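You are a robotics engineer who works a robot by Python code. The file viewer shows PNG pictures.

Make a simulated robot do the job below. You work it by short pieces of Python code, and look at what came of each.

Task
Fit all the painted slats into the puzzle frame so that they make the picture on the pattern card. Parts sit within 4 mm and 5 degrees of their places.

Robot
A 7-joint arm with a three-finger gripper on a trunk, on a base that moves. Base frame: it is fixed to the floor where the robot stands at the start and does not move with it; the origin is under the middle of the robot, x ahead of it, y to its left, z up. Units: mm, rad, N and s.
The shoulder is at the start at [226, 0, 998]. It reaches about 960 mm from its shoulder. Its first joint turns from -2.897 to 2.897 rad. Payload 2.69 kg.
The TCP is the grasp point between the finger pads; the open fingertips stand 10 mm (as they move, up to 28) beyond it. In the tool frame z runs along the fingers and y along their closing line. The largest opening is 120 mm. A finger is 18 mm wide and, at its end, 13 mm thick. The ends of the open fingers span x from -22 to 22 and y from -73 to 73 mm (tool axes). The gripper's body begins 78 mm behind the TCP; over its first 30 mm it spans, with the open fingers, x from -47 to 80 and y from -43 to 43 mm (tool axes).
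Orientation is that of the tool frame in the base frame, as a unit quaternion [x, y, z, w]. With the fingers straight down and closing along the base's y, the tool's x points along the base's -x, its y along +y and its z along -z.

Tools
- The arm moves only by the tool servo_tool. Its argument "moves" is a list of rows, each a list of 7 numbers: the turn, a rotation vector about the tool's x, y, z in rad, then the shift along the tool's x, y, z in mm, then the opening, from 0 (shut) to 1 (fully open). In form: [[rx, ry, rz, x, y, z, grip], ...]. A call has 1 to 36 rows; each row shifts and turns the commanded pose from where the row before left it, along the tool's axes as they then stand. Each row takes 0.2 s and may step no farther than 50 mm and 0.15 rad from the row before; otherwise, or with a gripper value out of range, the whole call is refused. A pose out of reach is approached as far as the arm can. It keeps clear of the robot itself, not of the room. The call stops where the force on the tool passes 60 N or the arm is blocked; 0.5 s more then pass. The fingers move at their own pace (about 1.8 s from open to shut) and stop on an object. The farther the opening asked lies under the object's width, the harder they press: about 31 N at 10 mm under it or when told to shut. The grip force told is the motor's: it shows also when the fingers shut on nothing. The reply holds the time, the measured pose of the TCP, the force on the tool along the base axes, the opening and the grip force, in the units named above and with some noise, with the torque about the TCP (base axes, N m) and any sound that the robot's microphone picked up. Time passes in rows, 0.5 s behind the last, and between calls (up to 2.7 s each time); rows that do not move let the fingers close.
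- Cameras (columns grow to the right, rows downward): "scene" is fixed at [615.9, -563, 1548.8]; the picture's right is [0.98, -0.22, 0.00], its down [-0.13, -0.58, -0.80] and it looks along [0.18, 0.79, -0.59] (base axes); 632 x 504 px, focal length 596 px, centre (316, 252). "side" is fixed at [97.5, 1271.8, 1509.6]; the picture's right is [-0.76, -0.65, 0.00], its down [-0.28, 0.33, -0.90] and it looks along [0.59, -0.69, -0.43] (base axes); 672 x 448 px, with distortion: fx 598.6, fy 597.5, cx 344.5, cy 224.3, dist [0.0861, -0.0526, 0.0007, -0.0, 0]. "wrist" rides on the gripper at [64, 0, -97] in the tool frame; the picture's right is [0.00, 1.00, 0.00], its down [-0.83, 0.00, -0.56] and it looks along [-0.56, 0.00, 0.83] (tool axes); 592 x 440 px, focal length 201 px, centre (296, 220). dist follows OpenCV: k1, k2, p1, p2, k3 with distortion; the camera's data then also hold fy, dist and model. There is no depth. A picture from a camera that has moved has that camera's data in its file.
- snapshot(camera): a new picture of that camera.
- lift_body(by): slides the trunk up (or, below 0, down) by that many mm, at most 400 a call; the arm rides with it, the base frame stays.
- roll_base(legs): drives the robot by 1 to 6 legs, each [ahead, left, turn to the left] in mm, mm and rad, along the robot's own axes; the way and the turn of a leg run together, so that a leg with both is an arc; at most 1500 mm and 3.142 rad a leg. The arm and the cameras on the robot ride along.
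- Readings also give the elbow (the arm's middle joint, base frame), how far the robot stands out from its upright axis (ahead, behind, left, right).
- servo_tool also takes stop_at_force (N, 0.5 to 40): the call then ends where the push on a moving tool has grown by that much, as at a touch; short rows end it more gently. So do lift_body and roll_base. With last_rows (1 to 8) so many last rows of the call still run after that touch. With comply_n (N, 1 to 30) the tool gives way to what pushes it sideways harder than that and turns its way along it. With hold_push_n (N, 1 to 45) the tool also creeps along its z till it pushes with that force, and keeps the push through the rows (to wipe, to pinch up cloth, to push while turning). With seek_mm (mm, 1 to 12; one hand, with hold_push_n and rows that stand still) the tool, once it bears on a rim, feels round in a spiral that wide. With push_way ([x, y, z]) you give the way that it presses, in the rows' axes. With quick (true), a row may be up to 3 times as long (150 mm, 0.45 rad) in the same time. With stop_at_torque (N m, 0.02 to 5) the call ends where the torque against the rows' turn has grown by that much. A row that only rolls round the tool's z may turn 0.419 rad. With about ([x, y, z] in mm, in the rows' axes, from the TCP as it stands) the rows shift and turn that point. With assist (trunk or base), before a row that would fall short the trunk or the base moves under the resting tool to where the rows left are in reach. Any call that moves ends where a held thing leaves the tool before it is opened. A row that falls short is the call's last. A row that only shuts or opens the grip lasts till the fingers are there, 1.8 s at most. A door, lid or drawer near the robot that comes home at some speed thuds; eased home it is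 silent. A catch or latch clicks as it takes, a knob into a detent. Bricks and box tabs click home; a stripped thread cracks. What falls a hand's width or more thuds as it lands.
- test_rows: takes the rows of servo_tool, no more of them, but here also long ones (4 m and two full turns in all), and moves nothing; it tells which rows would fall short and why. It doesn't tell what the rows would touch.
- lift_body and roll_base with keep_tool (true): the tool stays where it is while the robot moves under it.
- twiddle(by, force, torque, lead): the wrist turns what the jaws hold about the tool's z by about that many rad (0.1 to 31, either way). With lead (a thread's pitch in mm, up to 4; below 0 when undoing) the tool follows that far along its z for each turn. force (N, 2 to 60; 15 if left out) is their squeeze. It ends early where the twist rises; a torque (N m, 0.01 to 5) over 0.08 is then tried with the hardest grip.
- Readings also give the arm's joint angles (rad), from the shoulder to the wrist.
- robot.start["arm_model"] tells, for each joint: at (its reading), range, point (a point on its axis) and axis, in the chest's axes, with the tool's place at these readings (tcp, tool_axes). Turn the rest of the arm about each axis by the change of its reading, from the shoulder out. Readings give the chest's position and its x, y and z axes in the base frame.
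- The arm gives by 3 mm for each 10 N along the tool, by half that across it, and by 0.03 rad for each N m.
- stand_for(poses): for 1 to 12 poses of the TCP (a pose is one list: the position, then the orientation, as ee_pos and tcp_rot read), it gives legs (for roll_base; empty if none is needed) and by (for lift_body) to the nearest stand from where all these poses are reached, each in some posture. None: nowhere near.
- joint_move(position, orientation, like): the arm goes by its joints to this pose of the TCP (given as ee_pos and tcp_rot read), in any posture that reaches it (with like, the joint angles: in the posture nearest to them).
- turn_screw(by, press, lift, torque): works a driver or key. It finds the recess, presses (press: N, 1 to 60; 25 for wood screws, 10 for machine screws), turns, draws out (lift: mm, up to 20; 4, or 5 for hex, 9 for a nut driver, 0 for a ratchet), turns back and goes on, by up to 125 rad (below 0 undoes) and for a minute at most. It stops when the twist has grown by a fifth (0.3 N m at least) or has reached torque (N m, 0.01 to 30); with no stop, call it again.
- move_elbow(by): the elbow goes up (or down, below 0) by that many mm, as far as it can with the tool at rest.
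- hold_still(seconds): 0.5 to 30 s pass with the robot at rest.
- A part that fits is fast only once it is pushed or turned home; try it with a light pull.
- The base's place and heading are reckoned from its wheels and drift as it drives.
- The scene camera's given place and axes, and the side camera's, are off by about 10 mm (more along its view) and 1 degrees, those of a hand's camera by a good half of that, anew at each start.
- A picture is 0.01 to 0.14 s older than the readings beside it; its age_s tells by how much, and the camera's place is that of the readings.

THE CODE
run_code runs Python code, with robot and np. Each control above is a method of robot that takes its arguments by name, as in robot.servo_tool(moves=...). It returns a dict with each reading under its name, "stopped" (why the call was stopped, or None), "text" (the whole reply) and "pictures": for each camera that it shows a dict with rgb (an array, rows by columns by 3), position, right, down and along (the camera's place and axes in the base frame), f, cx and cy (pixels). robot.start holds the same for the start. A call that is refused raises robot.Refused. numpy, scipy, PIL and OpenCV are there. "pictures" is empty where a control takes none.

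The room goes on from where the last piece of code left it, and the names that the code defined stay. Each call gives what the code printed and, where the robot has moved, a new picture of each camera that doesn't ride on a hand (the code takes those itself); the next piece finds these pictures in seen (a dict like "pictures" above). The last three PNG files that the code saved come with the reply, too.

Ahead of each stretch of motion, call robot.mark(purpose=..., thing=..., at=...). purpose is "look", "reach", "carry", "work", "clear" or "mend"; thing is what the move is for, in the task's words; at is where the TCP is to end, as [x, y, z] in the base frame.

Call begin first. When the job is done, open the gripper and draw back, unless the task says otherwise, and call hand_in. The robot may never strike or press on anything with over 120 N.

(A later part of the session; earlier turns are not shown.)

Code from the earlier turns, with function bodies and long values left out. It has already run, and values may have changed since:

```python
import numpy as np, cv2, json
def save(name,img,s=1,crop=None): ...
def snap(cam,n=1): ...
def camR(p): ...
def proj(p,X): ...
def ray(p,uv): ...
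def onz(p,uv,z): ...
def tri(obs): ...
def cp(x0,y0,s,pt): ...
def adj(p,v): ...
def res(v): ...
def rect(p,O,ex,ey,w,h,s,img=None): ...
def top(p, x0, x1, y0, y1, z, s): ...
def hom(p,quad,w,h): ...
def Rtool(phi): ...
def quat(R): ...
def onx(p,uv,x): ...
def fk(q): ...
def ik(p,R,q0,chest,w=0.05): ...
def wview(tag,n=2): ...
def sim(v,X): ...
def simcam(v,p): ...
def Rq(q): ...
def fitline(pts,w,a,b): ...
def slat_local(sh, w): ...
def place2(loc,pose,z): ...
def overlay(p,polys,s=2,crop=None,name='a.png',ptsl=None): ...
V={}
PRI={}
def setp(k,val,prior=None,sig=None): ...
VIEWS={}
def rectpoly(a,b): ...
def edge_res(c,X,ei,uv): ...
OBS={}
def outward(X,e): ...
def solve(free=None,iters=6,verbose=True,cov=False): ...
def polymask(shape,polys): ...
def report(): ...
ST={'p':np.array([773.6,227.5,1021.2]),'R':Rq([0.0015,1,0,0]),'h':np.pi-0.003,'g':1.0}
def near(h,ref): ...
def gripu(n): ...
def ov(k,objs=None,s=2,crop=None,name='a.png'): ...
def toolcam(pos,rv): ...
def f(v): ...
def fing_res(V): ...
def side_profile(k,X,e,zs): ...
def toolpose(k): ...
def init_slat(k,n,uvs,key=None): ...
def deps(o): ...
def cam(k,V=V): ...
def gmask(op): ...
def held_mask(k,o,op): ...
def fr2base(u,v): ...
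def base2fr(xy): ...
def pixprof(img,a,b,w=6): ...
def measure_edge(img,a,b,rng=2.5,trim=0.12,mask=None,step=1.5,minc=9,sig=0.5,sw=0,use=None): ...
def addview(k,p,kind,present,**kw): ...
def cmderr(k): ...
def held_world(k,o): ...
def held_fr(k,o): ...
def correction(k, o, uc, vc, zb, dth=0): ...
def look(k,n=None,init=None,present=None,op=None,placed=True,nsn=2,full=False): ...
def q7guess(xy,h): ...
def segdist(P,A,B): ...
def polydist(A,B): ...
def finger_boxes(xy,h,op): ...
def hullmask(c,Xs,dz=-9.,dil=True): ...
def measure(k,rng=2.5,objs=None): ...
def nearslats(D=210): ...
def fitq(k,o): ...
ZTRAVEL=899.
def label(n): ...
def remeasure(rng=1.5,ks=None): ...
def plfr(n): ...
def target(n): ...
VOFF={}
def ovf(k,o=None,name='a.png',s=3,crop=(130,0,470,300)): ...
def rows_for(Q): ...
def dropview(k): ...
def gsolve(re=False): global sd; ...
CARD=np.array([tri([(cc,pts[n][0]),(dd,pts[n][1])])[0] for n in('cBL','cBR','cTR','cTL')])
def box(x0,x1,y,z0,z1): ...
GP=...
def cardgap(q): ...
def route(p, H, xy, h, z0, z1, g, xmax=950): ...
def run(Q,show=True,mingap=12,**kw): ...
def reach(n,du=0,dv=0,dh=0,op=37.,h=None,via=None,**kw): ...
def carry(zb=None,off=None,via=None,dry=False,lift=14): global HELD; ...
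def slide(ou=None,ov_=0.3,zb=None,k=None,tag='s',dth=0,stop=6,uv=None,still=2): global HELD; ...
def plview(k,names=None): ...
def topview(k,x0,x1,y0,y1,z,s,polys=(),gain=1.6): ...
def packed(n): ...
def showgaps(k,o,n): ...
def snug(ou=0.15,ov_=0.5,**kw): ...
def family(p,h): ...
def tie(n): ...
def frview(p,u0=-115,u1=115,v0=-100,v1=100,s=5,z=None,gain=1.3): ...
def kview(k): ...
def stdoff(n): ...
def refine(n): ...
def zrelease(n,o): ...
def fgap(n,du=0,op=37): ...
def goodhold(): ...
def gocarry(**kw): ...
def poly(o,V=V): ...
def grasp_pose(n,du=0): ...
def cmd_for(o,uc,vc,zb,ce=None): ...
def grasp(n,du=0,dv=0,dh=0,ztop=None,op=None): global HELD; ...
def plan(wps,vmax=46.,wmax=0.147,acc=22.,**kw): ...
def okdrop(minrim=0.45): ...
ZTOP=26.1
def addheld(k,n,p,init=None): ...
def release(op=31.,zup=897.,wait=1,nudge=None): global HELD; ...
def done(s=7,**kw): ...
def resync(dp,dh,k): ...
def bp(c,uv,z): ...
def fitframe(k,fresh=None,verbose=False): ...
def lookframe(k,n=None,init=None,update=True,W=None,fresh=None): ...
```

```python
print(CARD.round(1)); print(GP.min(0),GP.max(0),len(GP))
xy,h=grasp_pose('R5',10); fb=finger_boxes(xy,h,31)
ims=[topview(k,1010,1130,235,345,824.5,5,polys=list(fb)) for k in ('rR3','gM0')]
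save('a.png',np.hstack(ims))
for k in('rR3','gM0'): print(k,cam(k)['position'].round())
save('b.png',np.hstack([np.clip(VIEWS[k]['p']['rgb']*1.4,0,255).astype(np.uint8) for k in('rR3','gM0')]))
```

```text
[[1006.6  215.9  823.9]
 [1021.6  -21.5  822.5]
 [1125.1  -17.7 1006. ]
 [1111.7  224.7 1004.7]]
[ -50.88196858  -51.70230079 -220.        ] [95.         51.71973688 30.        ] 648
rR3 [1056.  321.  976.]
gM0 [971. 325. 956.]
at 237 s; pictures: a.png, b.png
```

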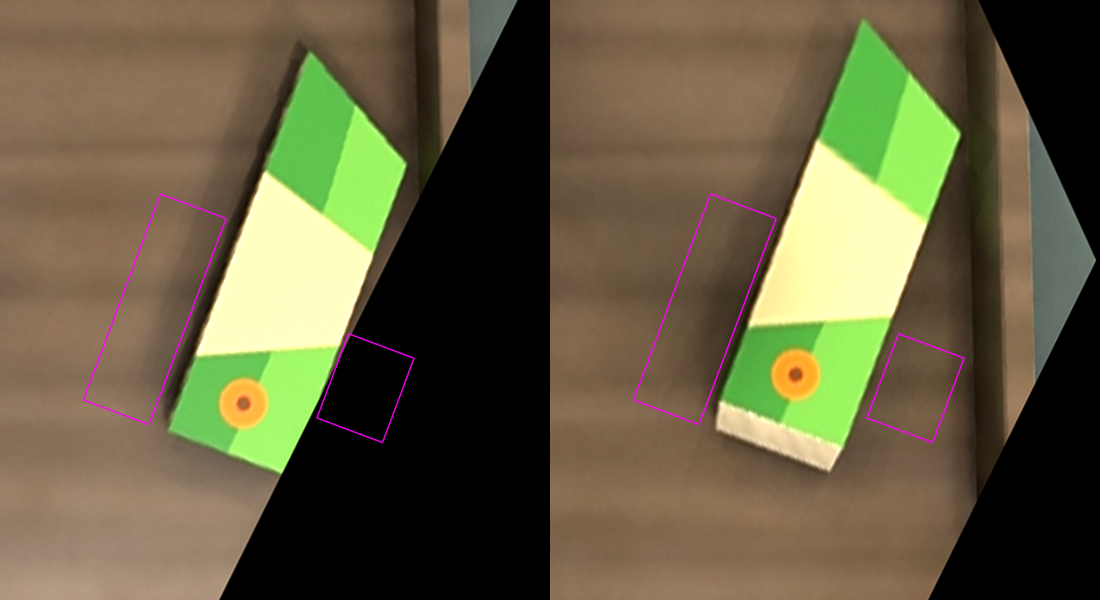

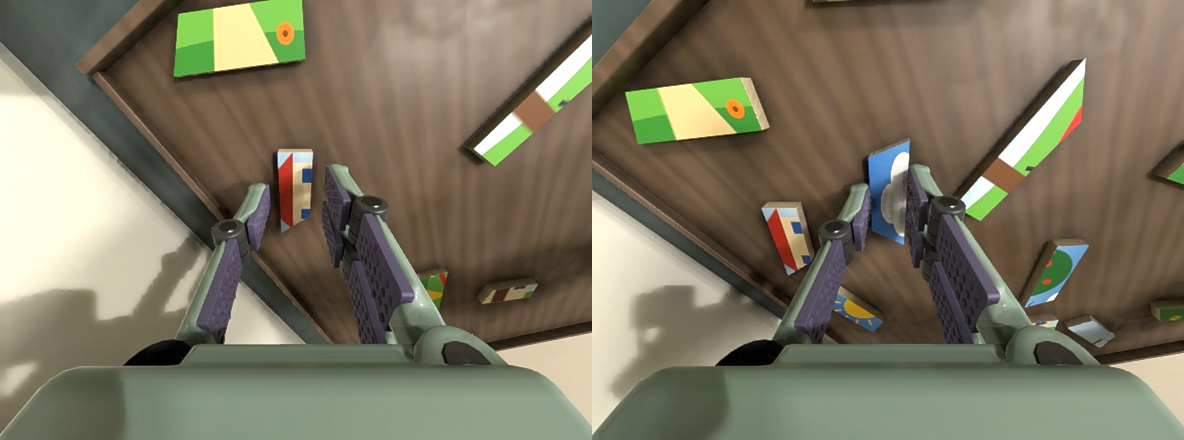

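```python
xy,h0=grasp_pose('R5',17); via=route(ST['p'],ST['h'],xy,h0,ZTRAVEL+3,ZTRAVEL-7,31/120)
Q=plan(via+[(*xy,V['ztray'][0]+ZTOP+20,h0,31/120)],acc=16); print(np.round([cardgap(q) for q in Q],1)); print(np.round(Q,2).tolist())
if min(cardgap(q) for q in Q)>14:
    reach('R5',du=17,op=31.,h=np.radians(159.5)); refine('R5')
```

```text
[136.4 142.3 150.4 133.9 118.5 104.2  90.8  77.9  65.   52.   38.9  25.8
  18.3  14.6  17.3  15.7  16.3]
[[811.95, 72.81, 897.6, 4.71, 0.26], [819.72, 82.5, 899.3, 4.64, 0.26], [832.44, 98.36, 901.51, 4.52, 0.26], [847.47, 117.4, 901.94, 4.38, 0.26], [861.93, 137.5, 901.46, 4.24, 0.26], [876.03, 158.23, 900.59, 4.1, 0.26], [890.16, 178.92, 899.45, 3.97, 0.26], [904.67, 198.91, 898.16, 3.83, 0.26], [919.95, 217.51, 896.83, 3.69, 0.26], [936.35, 234.06, 895.57, 3.55, 0.26], [954.32, 247.88, 894.5, 3.41, 0.26], [975.48, 258.88, 893.72, 3.27, 0.26], [998.23, 268.73, 892.73, 3.14, 0.26], [1020.22, 279.14, 890.26, 3.0, 0.26], [1038.5, 288.03, 884.95, 2.88, 0.26], [1049.67, 293.46, 880.83, 2.81, 0.26], [1053.7, 295.43, 879.28, 2.78, 0.26]]
card gap 14.6
t 241.0 rows 17 pos [1053.9, 295.5, 879.1] err [ 0.2  0.1 -0.2] rot [0.    0.    0.002] F [0.5, 0.0, 0.6] open 31.3 0.1 q [-0.37  1.82  1.4   1.22  1.4   1.82  2.61] elb [ 808.  546. 1020.]  
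fit ([0, 1, 2, 3], 0.3) cmderr [-0.2  0.6 -0.3  0.1  0.9  2.4] camd [1.2 0.1 0. ]
n 3114 med|r| 0.069 p90 0.263
w 24.786 rowlen 199.41 fdim [220.34 195.45 201.29 176.39] fr [857.6502  59.2064  -1.5421] zrim 844.11 ztray 833.17 zpl 849.68 t 10.2
R5 [-27.85  34.77  34.77 -41.69] ([0, 1, 2, 3], 0.3) [-0.2  0.6 -0.3  0.1  0.8  2.3]
at 241 s; pictures: scene, side, a.png
```

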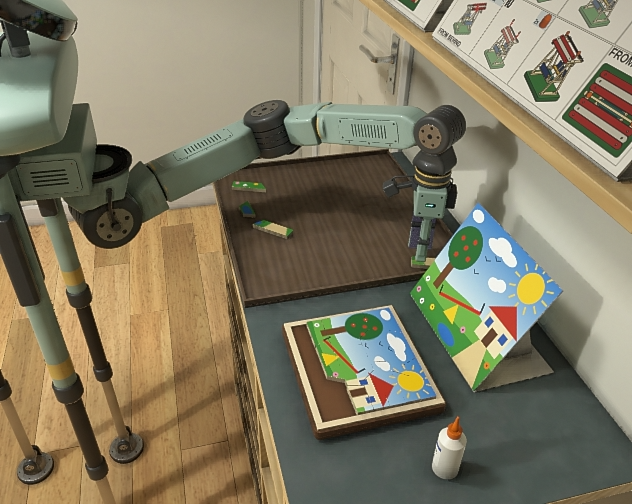

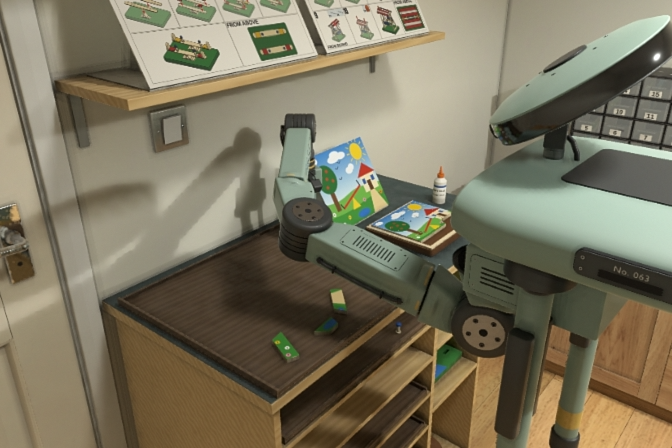

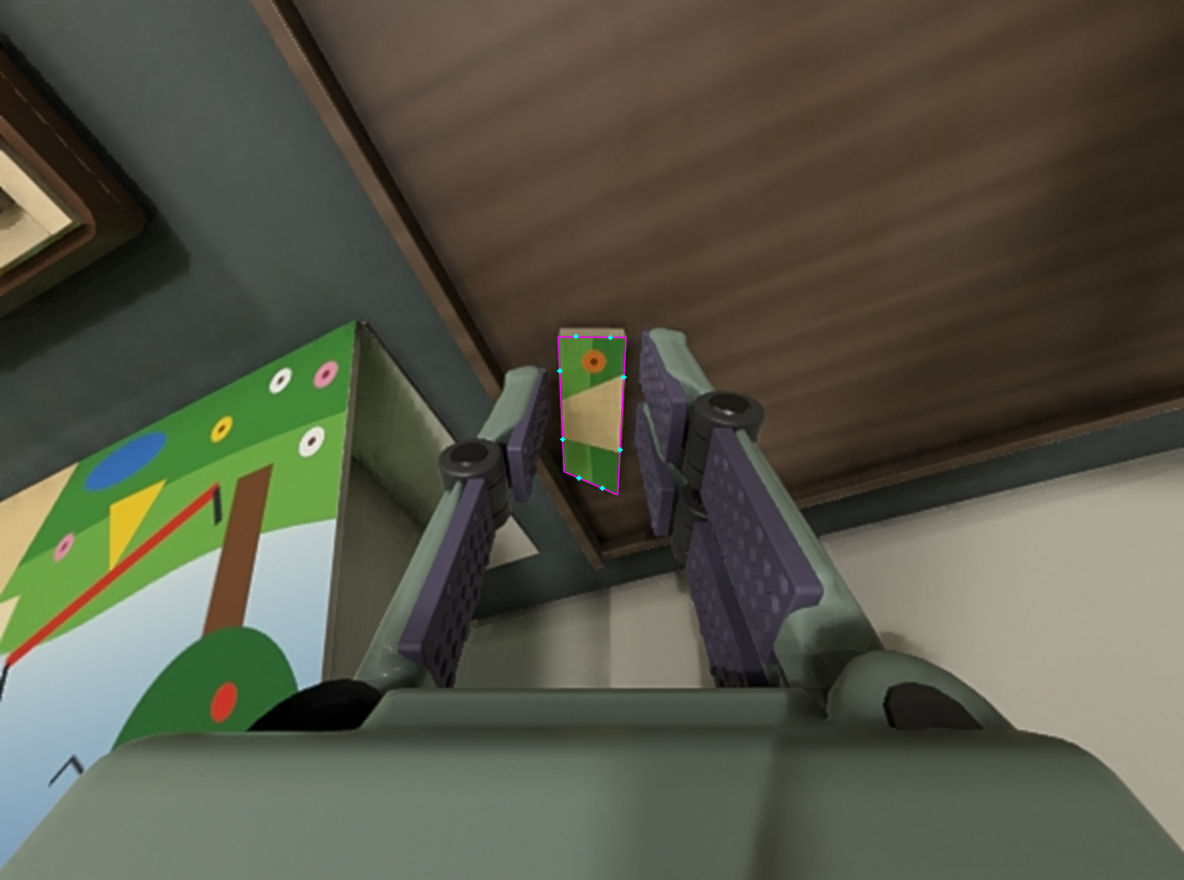

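```python
grasp('R5',du=17,dv=-0.3); gocarry(lift=20)
```

```text
card gap 15.9
t 243.0 rows 6 pos [1053.5, 295.0, 860.0] err [-0.6 -0.1  0.2] rot [-0.    -0.002  0.009] F [-0.7, 0.5, 1.1] open 24.9 12.2 q [-0.38  1.79  1.41  1.25  1.41  1.79  2.6 ] elb [ 808.  547. 1012.]  
held [-2.0413e+01 -2.4800e-01  2.6248e+01  1.0000e-03 -1.0000e-03  5.0000e-03] ([0, 1, 2, 3], 0.08) cmderr [-0.6  0.3 -0.6 -0.6 -3.   6.1] ztop by tray 26.03
n 3122 med|r| 0.069 p90 0.263
w 24.786 rowlen 199.40 fdim [220.34 195.45 201.29 176.39] fr [857.6502  59.2065  -1.5421] zrim 844.11 ztray 833.17 zpl 849.68 t 9.9
fused [-2.0398e+01 -2.4700e-01  2.6219e+01  1.0000e-03 -1.0000e-03  5.0000e-03]
card gap 15.6
t 247.2 rows 20 pos [812.9, -27.3, 883.3] err [4.2 0.2 1.7] rot [-0.001  0.001  0.009] F [0.5, 0.5, 0.3] open 24.9 12.7 q [ 0.26  1.99  1.6   1.3   1.16  1.65 -0.05] elb [ 782.  333. 1073.]  
held corners [[36.83, -37.58, 5.58], [99.45, -37.11, 5.83], [99.65, -61.89, 5.85], [23.19, -62.47, 5.55]]
off target du 1.29 dv -1.64 zb 5.70 yaw 0.0076 tips over floor 10.71 right rim gap 1.00 bottom gap 25.72 cmderr [ 1.7  0.3 -0.  -4.5  1.4  7.5] hd [-2.0396e+01 -2.3600e-01  2.6221e+01  1.0000e-03 -1.0000e-03  5.0000e-03] ([0, 1, 2, 3], 0.62)
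packed du 0.95
at 247 s; pictures: scene, side, c.png, a.png
```

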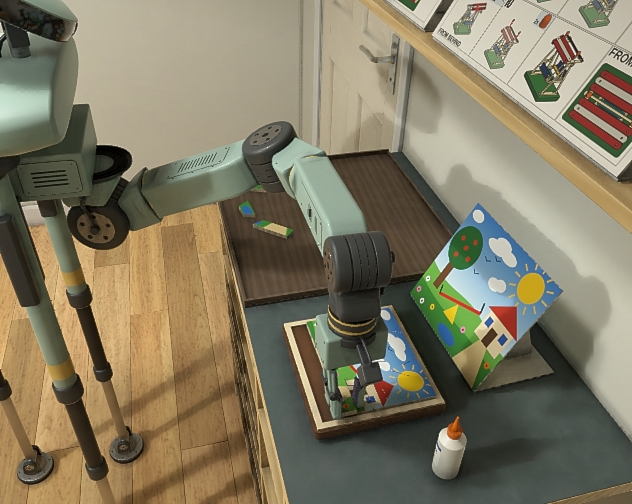

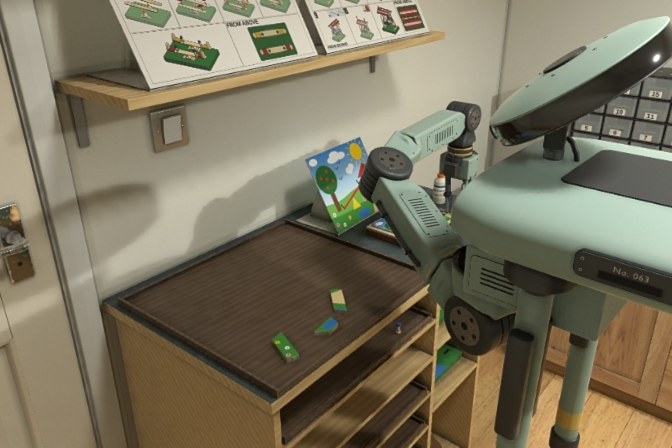

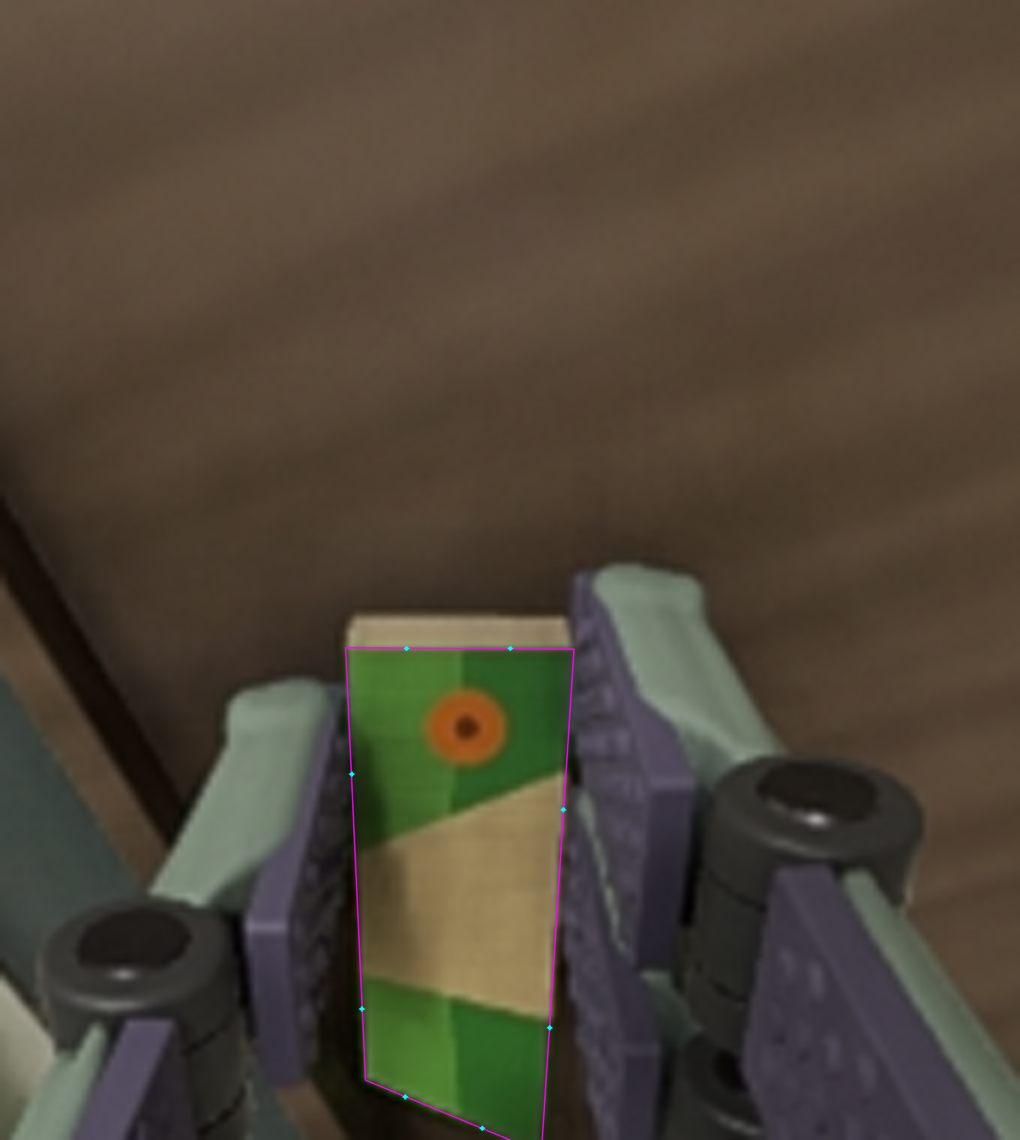

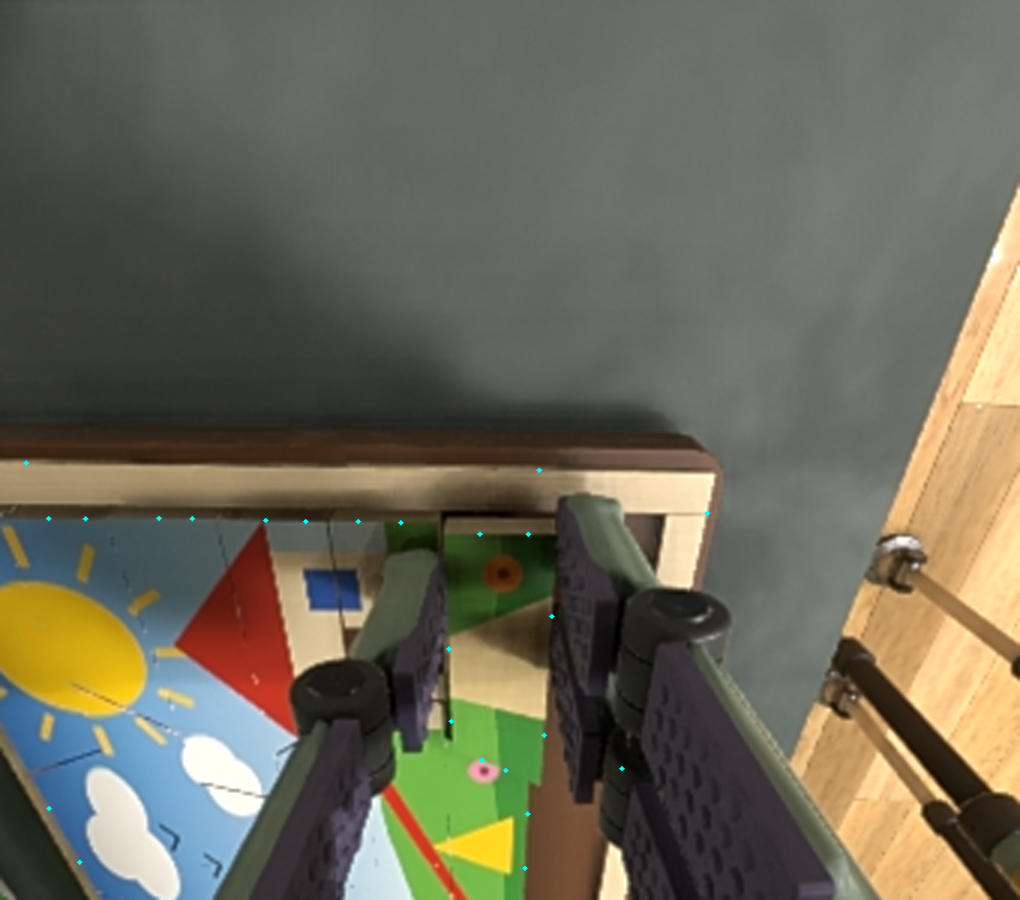

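```python
snug(ou=-0.75,ov_=0.6)
if okdrop(0.55): done()
```

```text
move [ 2.075  0.264 -0.901 -0.008]
t 248.2 rows 4 pos [814.5, -28.7, 879.9] err [ 3.7 -1.4 -0.8] rot [-0.004  0.001  0.008] F [-0.3, 0.1, 0.3] open 24.9 12.7 q [ 0.26  1.98  1.6   1.3   1.16  1.65 -0.03] elb [ 784.  331. 1069.]  
meanF [-0.03, -0.16, 0.52] torque [0.02, -0.01, 0.03]
WARNING cmderr [ 2.  -0.2 -0.2 -5.2  2.7  6.7]
held corners [[37.28, -34.81, 4.45], [99.9, -34.86, 4.74], [99.89, -59.64, 4.8], [23.44, -59.59, 4.44]]
off target du 1.67 dv 0.90 zb 4.61 yaw -0.0007 tips over floor 9.64 right rim gap 0.74 bottom gap 28.55 cmderr [ 2.  -0.2 -0.2 -5.2  2.7  6.7] hd [-2.0396e+01 -2.3700e-01  2.6221e+01  1.0000e-03 -1.0000e-03  5.0000e-03] ([0, 1, 2, 3], 0.54)
packed du 1.30
t 249.8 rows 5 pos [814.5, -27.5, 897.0] err [ 3.7 -0.2  0. ] rot [-0.004  0.001  0.008] F [0.7, -1.5, 0.2] open 31.1 0.0 q [ 0.27  2.    1.58  1.27  1.15  1.68 -0.02] elb [ 774.  326. 1074.]  
WARNING cmderr [ 2.2  0.   0.2 -4.   1.4  6.9]
placed [[37.83, -35.64], [100.44, -34.72], [100.81, -59.5], [24.36, -60.62]] ([1, 2], 0.01) half [100.64  88.19]
n 3240 med|r| 0.068 p90 0.259
w 24.786 rowlen 199.40 fdim [220.34 195.45 201.28 176.39] fr [857.657   59.2121  -1.5421] zrim 844.14 ztray 833.20 zpl 849.71 t 11.4
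at 250 s; pictures: scene, side, a.png, b.png
```

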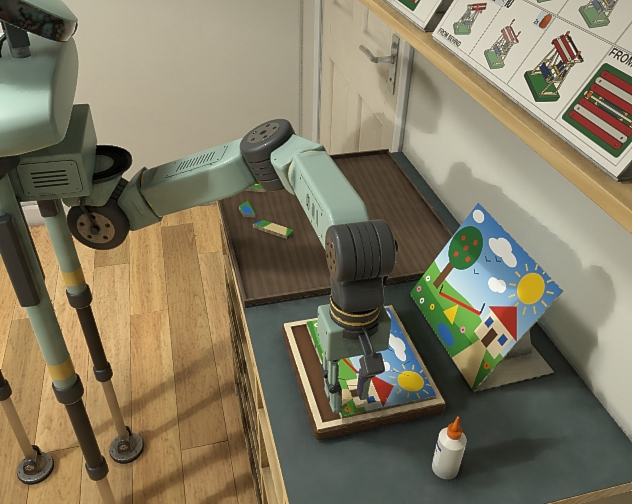

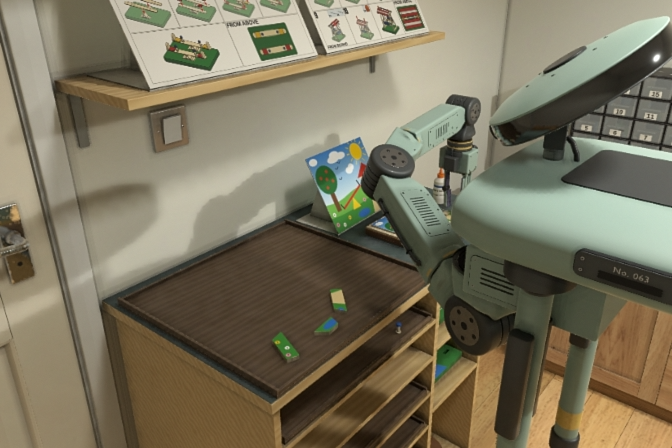

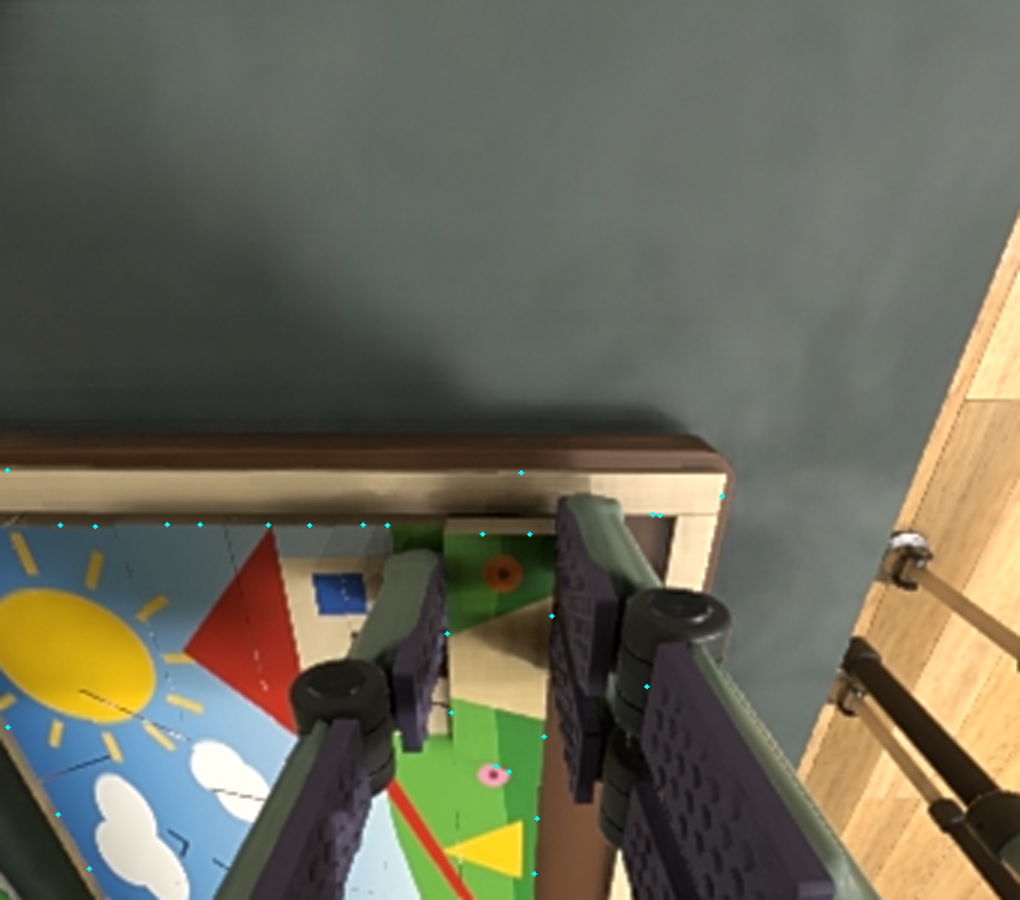

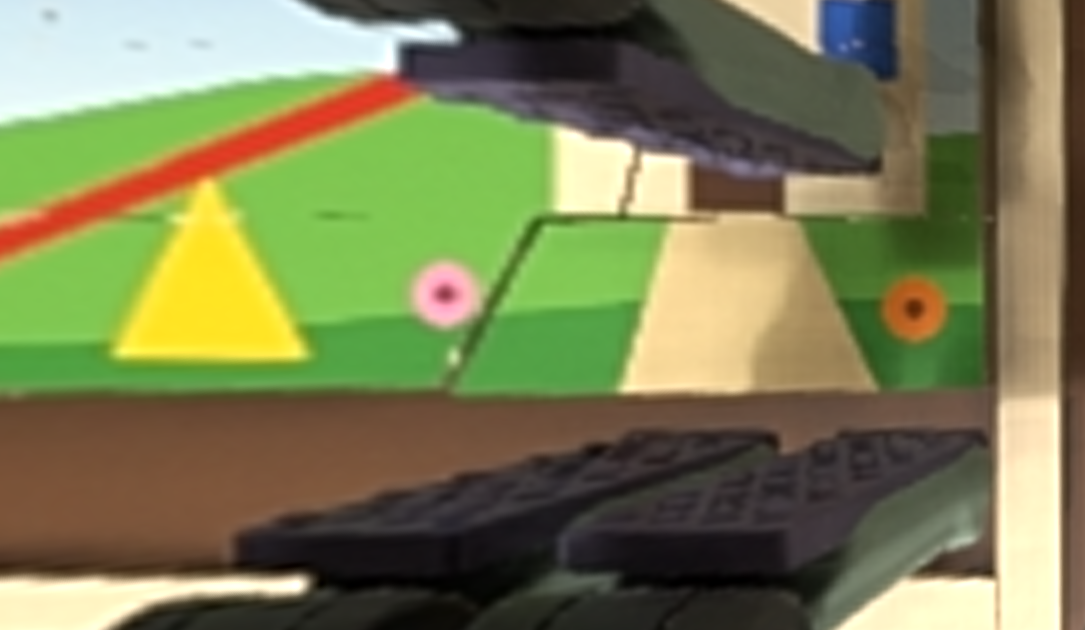

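```python
print(fgap('L6')); reach('L6',h=np.radians(340)); refine('L6')
p=snap('scene',6); save('b.png',cv2.resize(np.clip(p['rgb'][300:440,280:455],0,255).astype(np.uint8),None,fx=6,fy=6,interpolation=cv2.INTER_CUBIC))
```

```text
(np.float64(34.2), 'M6')
t 253.9 rows 18 pos [759.5, 650.7, 880.3] err [-2.8 -0.5  1. ] rot [-0.004  0.001  0.002] F [-0.3, -0.7, 0.4] open 37.1 0.2 q [-1.76  1.82  1.14  2.17  1.11  1.76 -0.16] elb [ 442.  794. 1030.]  
fit ([0, 1, 2, 3], 0.65) cmderr [-3.4 -0.1  0.2 -3.8 -0.5  1.8] camd [ 0.2 -0.7  0.2]
n 3236 med|r| 0.067 p90 0.257
w 24.787 rowlen 199.39 fdim [220.34 195.45 201.28 176.39] fr [857.6559  59.2131  -1.5421] zrim 844.14 ztray 833.19 zpl 849.70 t 11.3
L6 [-36.88  28.96  44.8  -36.89] ([0, 1, 2, 3], 0.65) [-3.4 -0.1  0.3 -3.7 -0.6  2. ]
at 254 s; pictures: scene, side, a.png, b.png
```

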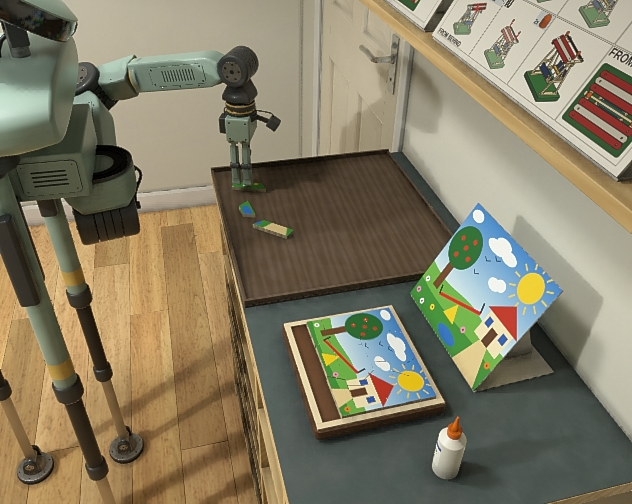

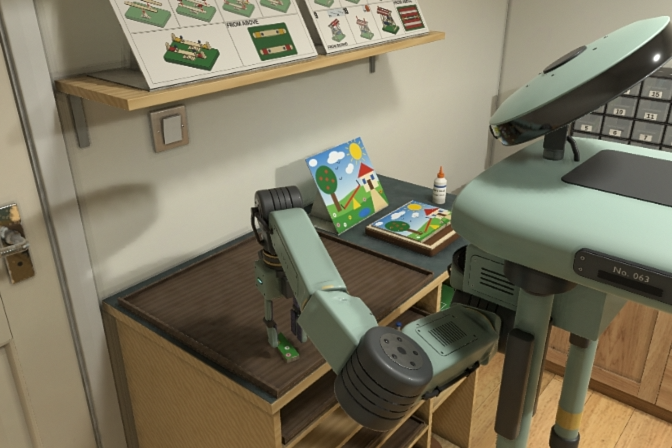

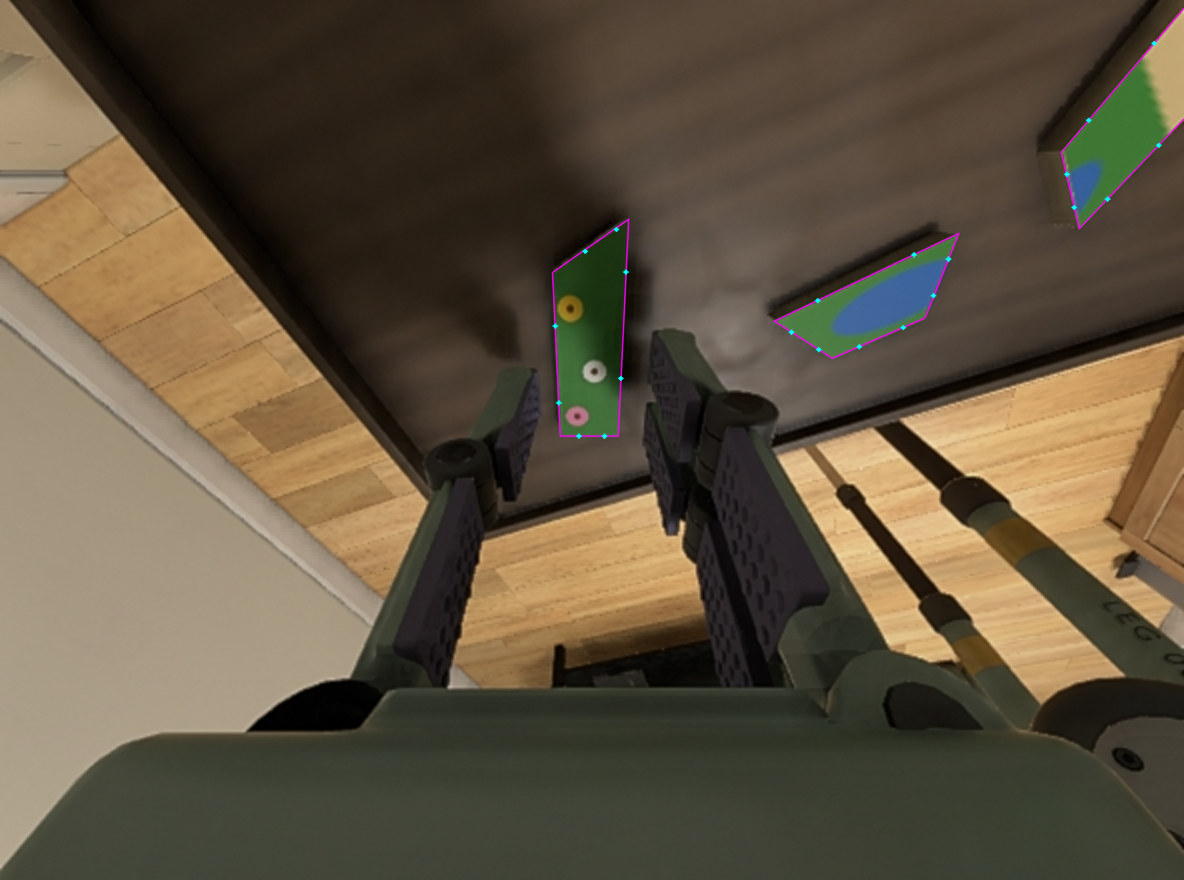

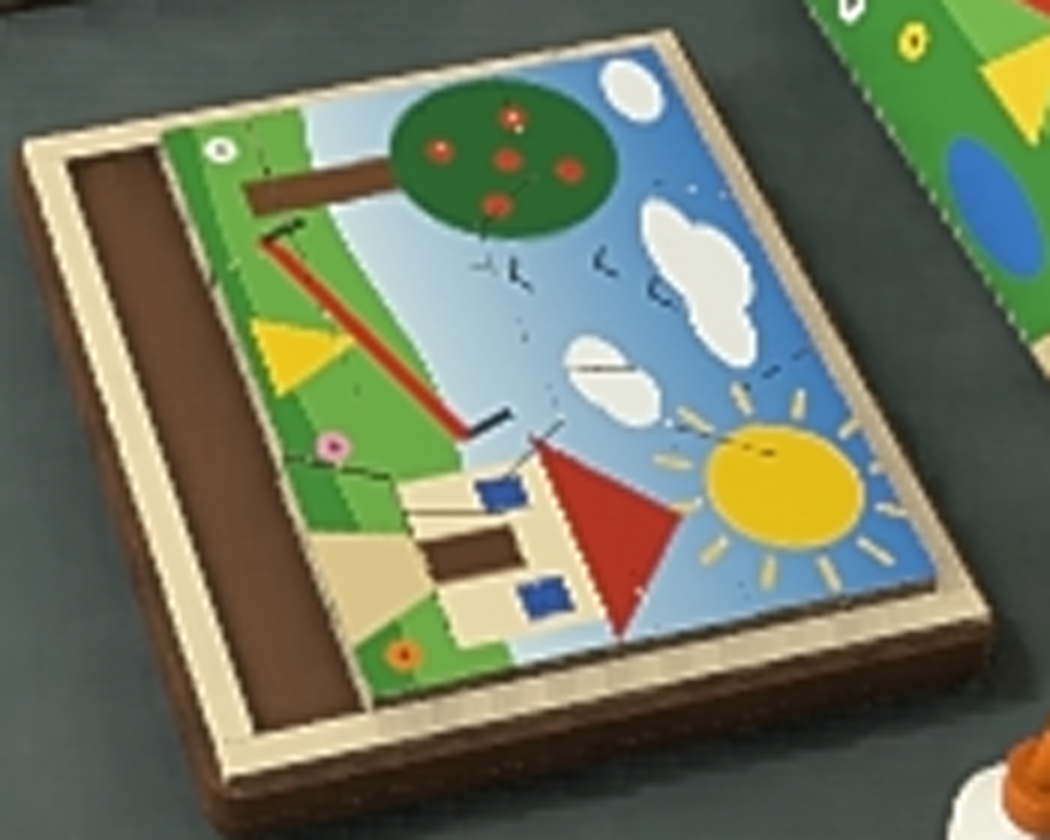

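```python
print(target('L6'),stdoff('L6'),VOFF); grasp('L6'); gocarry()
```

```text
(np.float64(-63.76267941377645), np.float64(-72.91908993718219), 0.0) (2.5, np.float64(-3.12055006457672)) {}
t 255.9 rows 6 pos [765.6, 650.9, 859.4] err [-0.1 -0.4 -0.1] rot [-0.004  0.003  0.004] F [-0.1, 0.6, -0.4] open 24.6 12.6 q [-1.75  1.8   1.19  2.19  1.16  1.74 -0.17] elb [ 442.  800. 1020.]  
held [ 4.7060e+00 -4.7000e-02  2.3215e+01 -0.0000e+00 -4.0000e-03 -1.0000e-02] ([0, 1, 2, 3], 0.42) cmderr [-2.6 -0.4 -1.2 -4.5  1.6  3.9] ztop by tray 25.09
n 3258 med|r| 0.067 p90 0.256
w 24.787 rowlen 199.40 fdim [220.34 195.45 201.28 176.39] fr [857.6543  59.2146  -1.5421] zrim 844.14 ztray 833.19 zpl 849.70 t 12.4
fused [ 4.4430e+00 -1.8000e-02  2.4202e+01 -1.0000e-03 -1.1000e-02 -9.0000e-03]
t 259.7 rows 18 pos [782.2, 120.7, 881.8] err [ 2.5 -2.1  0.2] rot [-0.003 -0.003  0.011] F [-0.1, 0.1, 0.1] open 24.6 12.0 q [-0.2   1.96  1.36  1.85  1.14  1.65 -0.18] elb [ 804.  479. 1070.]  
held corners [[-96.9, -62.74, 7.92], [-30.98, -62.16, 7.35], [-14.94, -86.81, 7.24], [-96.69, -87.53, 7.95]]
off target du 3.85 dv -1.89 zb 7.62 yaw 0.0088 tips over floor 10.51 right rim gap 115.58 bottom gap 0.66 cmderr [ 1.4 -1.4 -0.1 -1.9  0.4  9.3] hd [ 4.4460e+00  6.0000e-03  2.4202e+01 -1.0000e-03 -1.1000e-02 -8.0000e-03] ([0, 1, 2, 3], 0.53)
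packed du 3.84
at 260 s; pictures: scene, side, c.png, a.png
```

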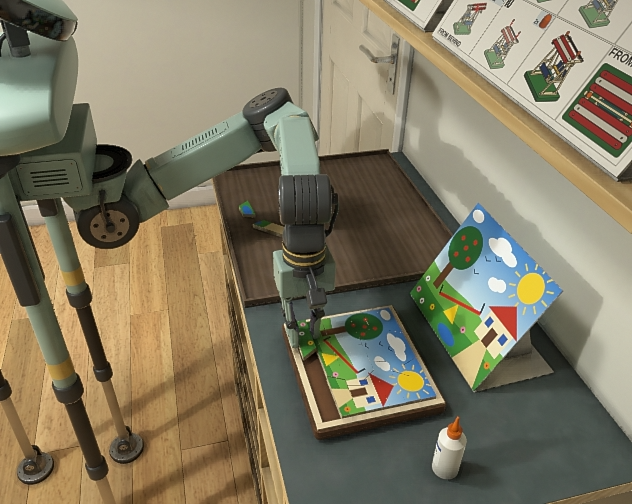

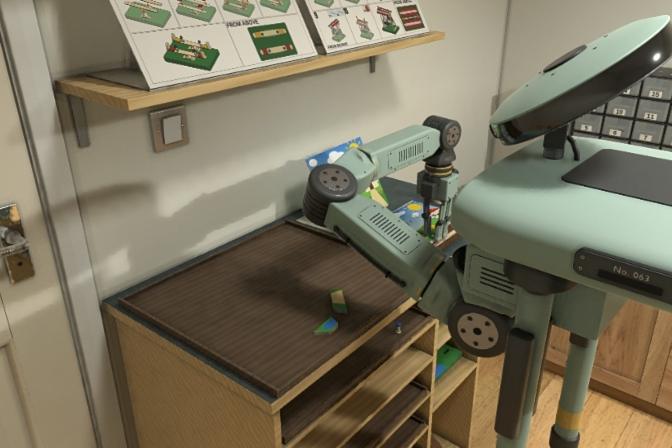

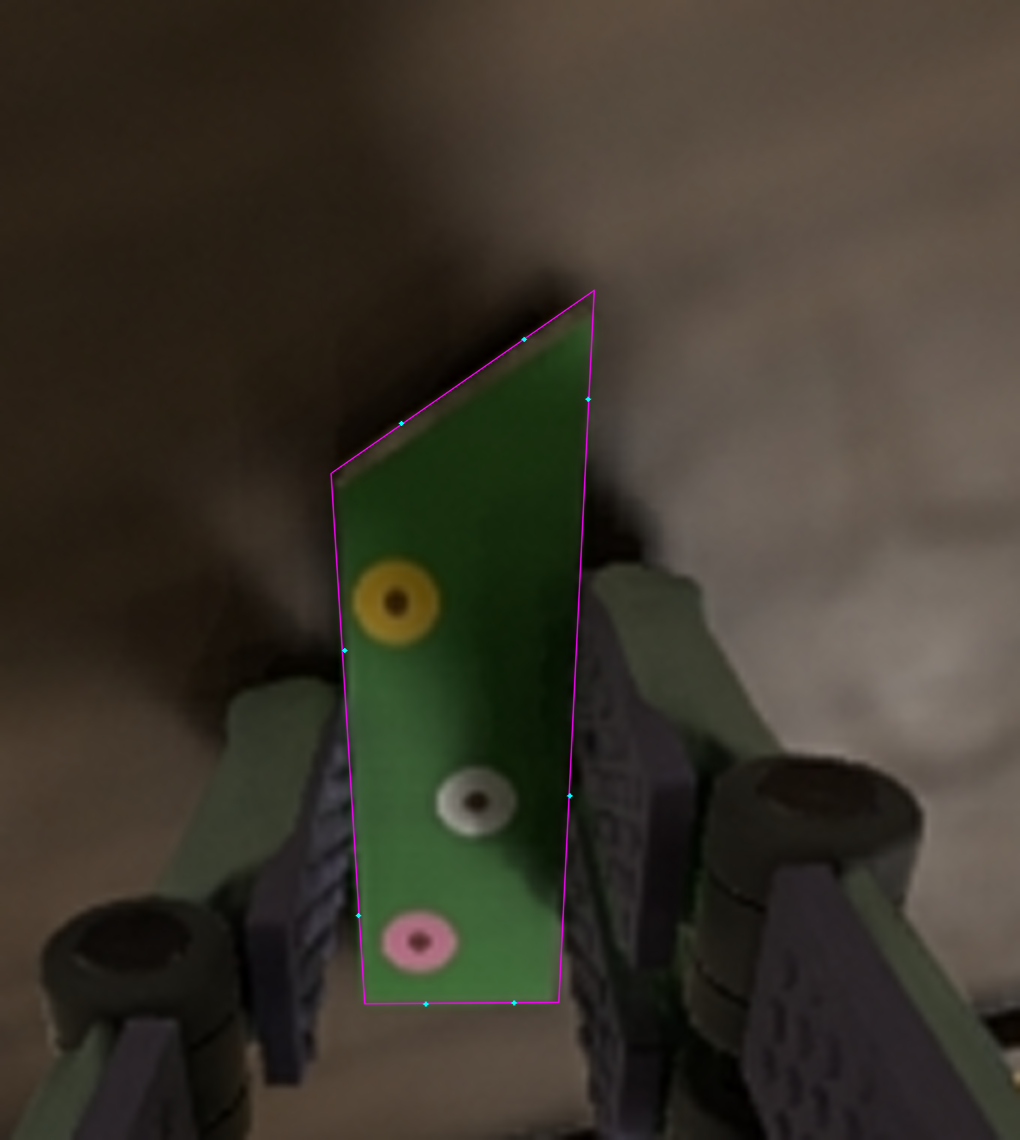

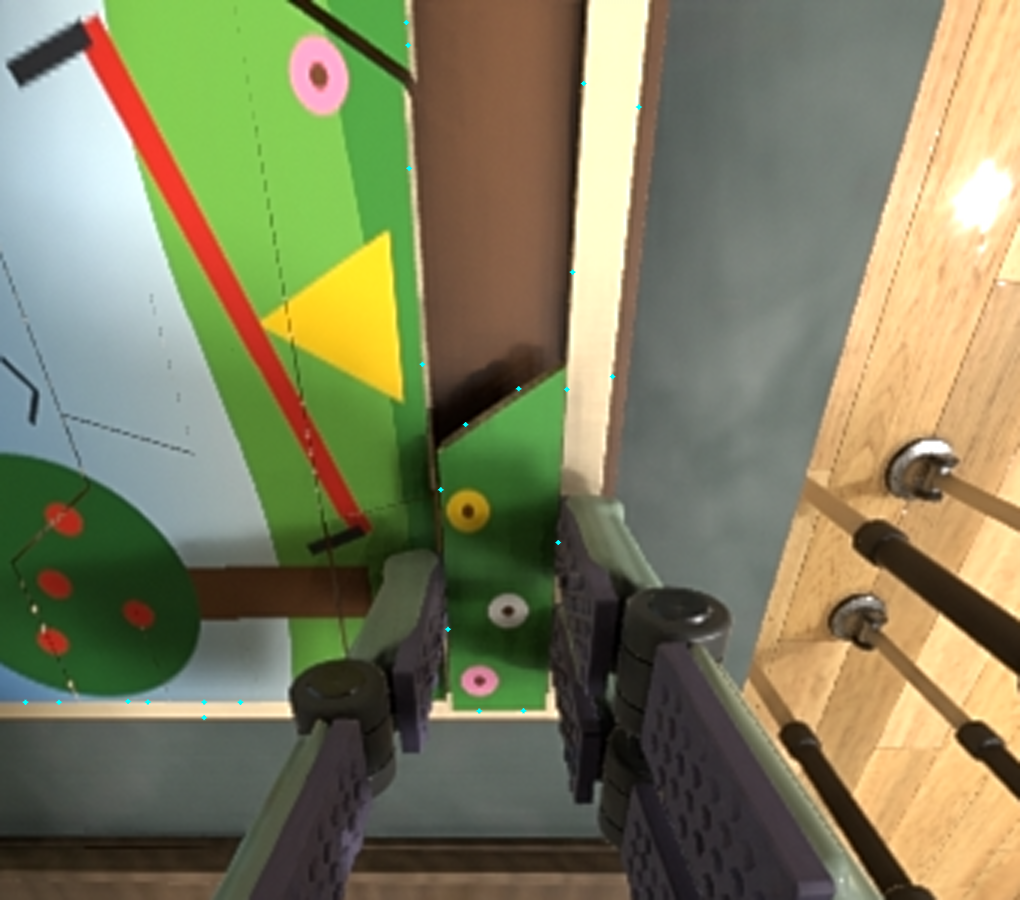

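```python
def greenimg(rgb):
    r=rgb.astype(np.float32); g=np.clip((r[...,1]-r[...,0])*3+100,0,400); return np.dstack([g]*3)
def remeasure_green(k,o,edges,rng=3.0):
    vw=VIEWS[k]; c=cam(k); X=poly(o); img=greenimg(vw['p']['rgb'])
    E,U,Wt=OBS.get((k,o),(np.zeros(0,int),np.zeros((0,2)),np.zeros(0)))
    for e in edges:
        a,b=proj(c,X[e]),proj(c,X[(e+1)%4]); m=measure_edge(img,a,b,rng,mask=vw.get('mask'))
        keep=E!=e; E,U,Wt=E[keep],U[keep],Wt[keep]
        if m is None: print('none',k,e); continue
        P,N,frac=fitline(*m,a,b); s=np.sqrt(0.15**2+0.35**2/N)
        E=np.r_[E,e,e]; U=np.r_[U,P]; Wt=np.r_[Wt,1/s,1/s]
    OBS[(k,o)]=(E.astype(int),U,Wt)
og=('hd','L6gL6'); oc=('hd','L6cL6')
remeasure_green('gL6h',og,[1]); remeasure_green('cL6h',oc,[1]); remeasure_green('rL6',('tr','L6'),[1],2.)
solve(['hdL6gL6'],verbose=False); print(V['hdL6gL6'].round(3),fitq('gL6h',og))
PRI['hdL6cL6']=(V['hdL6gL6'].copy(),np.array([.3,.2,.5,.003,.003,.004])); V['hdL6cL6'][:]=V['hdL6gL6']; solve(['hdL6cL6'],verbose=False); print(V['hdL6cL6'].round(3),fitq('cL6h',oc))
OBS.pop(('cL6h',oc))
gsolve(); print(V['hdL6gL6'].round(3),fitq('gL6h',og),V['shL6'],V['shM6'],V['shR6'],(toolpose('gL6')[0][2]-V['ztray'][0]).round(2))
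PRI['hdL6cL6']=(V['hdL6gL6'].copy(),np.array([.03,.06,.03,.001,.001,.002])); V['hdL6cL6'][:]=V['hdL6gL6']
measure('cL6h',1.2); remeasure_green('cL6h',oc,[1],1.5); solve(['hdL6cL6'],verbose=False)
showgaps('cL6',oc,'L6')
ov('gL6h',[og],6,(220,70,390,260),'b.png'); ov('cL6h',[oc],6,(220,70,390,260),'c.png')
```

```text
[ 2.7090e+00 -3.4000e-02  2.4924e+01  0.0000e+00  6.0000e-03 -4.0000e-03] ([0, 1, 2, 3], 0.46)
[ 2.8780e+00  7.9000e-02  2.5233e+01  0.0000e+00  6.0000e-03 -3.0000e-03] ([0, 1, 2, 3], 0.19)
n 3282 med|r| 0.067 p90 0.255
w 24.788 rowlen 199.39 fdim [220.34 195.45 201.28 176.39] fr [857.6544  59.2055  -1.5421] zrim 844.15 ztray 833.20 zpl 849.71 t 12.8
[ 2.5620e+00 -5.2000e-02  2.5419e+01  1.0000e-03  2.0000e-03 -4.0000e-03] ([0, 1, 2, 3], 0.56) [-36.85469462  28.92797498  44.7861676  -36.85943484] [-30.84255592  28.79866856  17.02565055 -14.98169623] [-33.97259449  39.85720232  39.844003   -45.72856412] 25.3
held corners [[-98.63, -62.56, 6.2], [-32.85, -62.34, 6.51], [-16.91, -87.08, 6.58], [-98.55, -87.35, 6.2]]
off target du 2.05 dv -1.90 zb 6.37 yaw 0.0033 tips over floor 10.50 right rim gap 117.55 bottom gap 0.85 cmderr [ 1.4 -1.4 -0.1 -1.9  0.4  9.3] hd [ 2.5920e+00  2.3000e-02  2.5433e+01  0.0000e+00  3.0000e-03 -3.0000e-03] ([0, 1, 2, 3], 0.4)
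packed du 2.05
at 260 s; pictures: b.png, c.png
```

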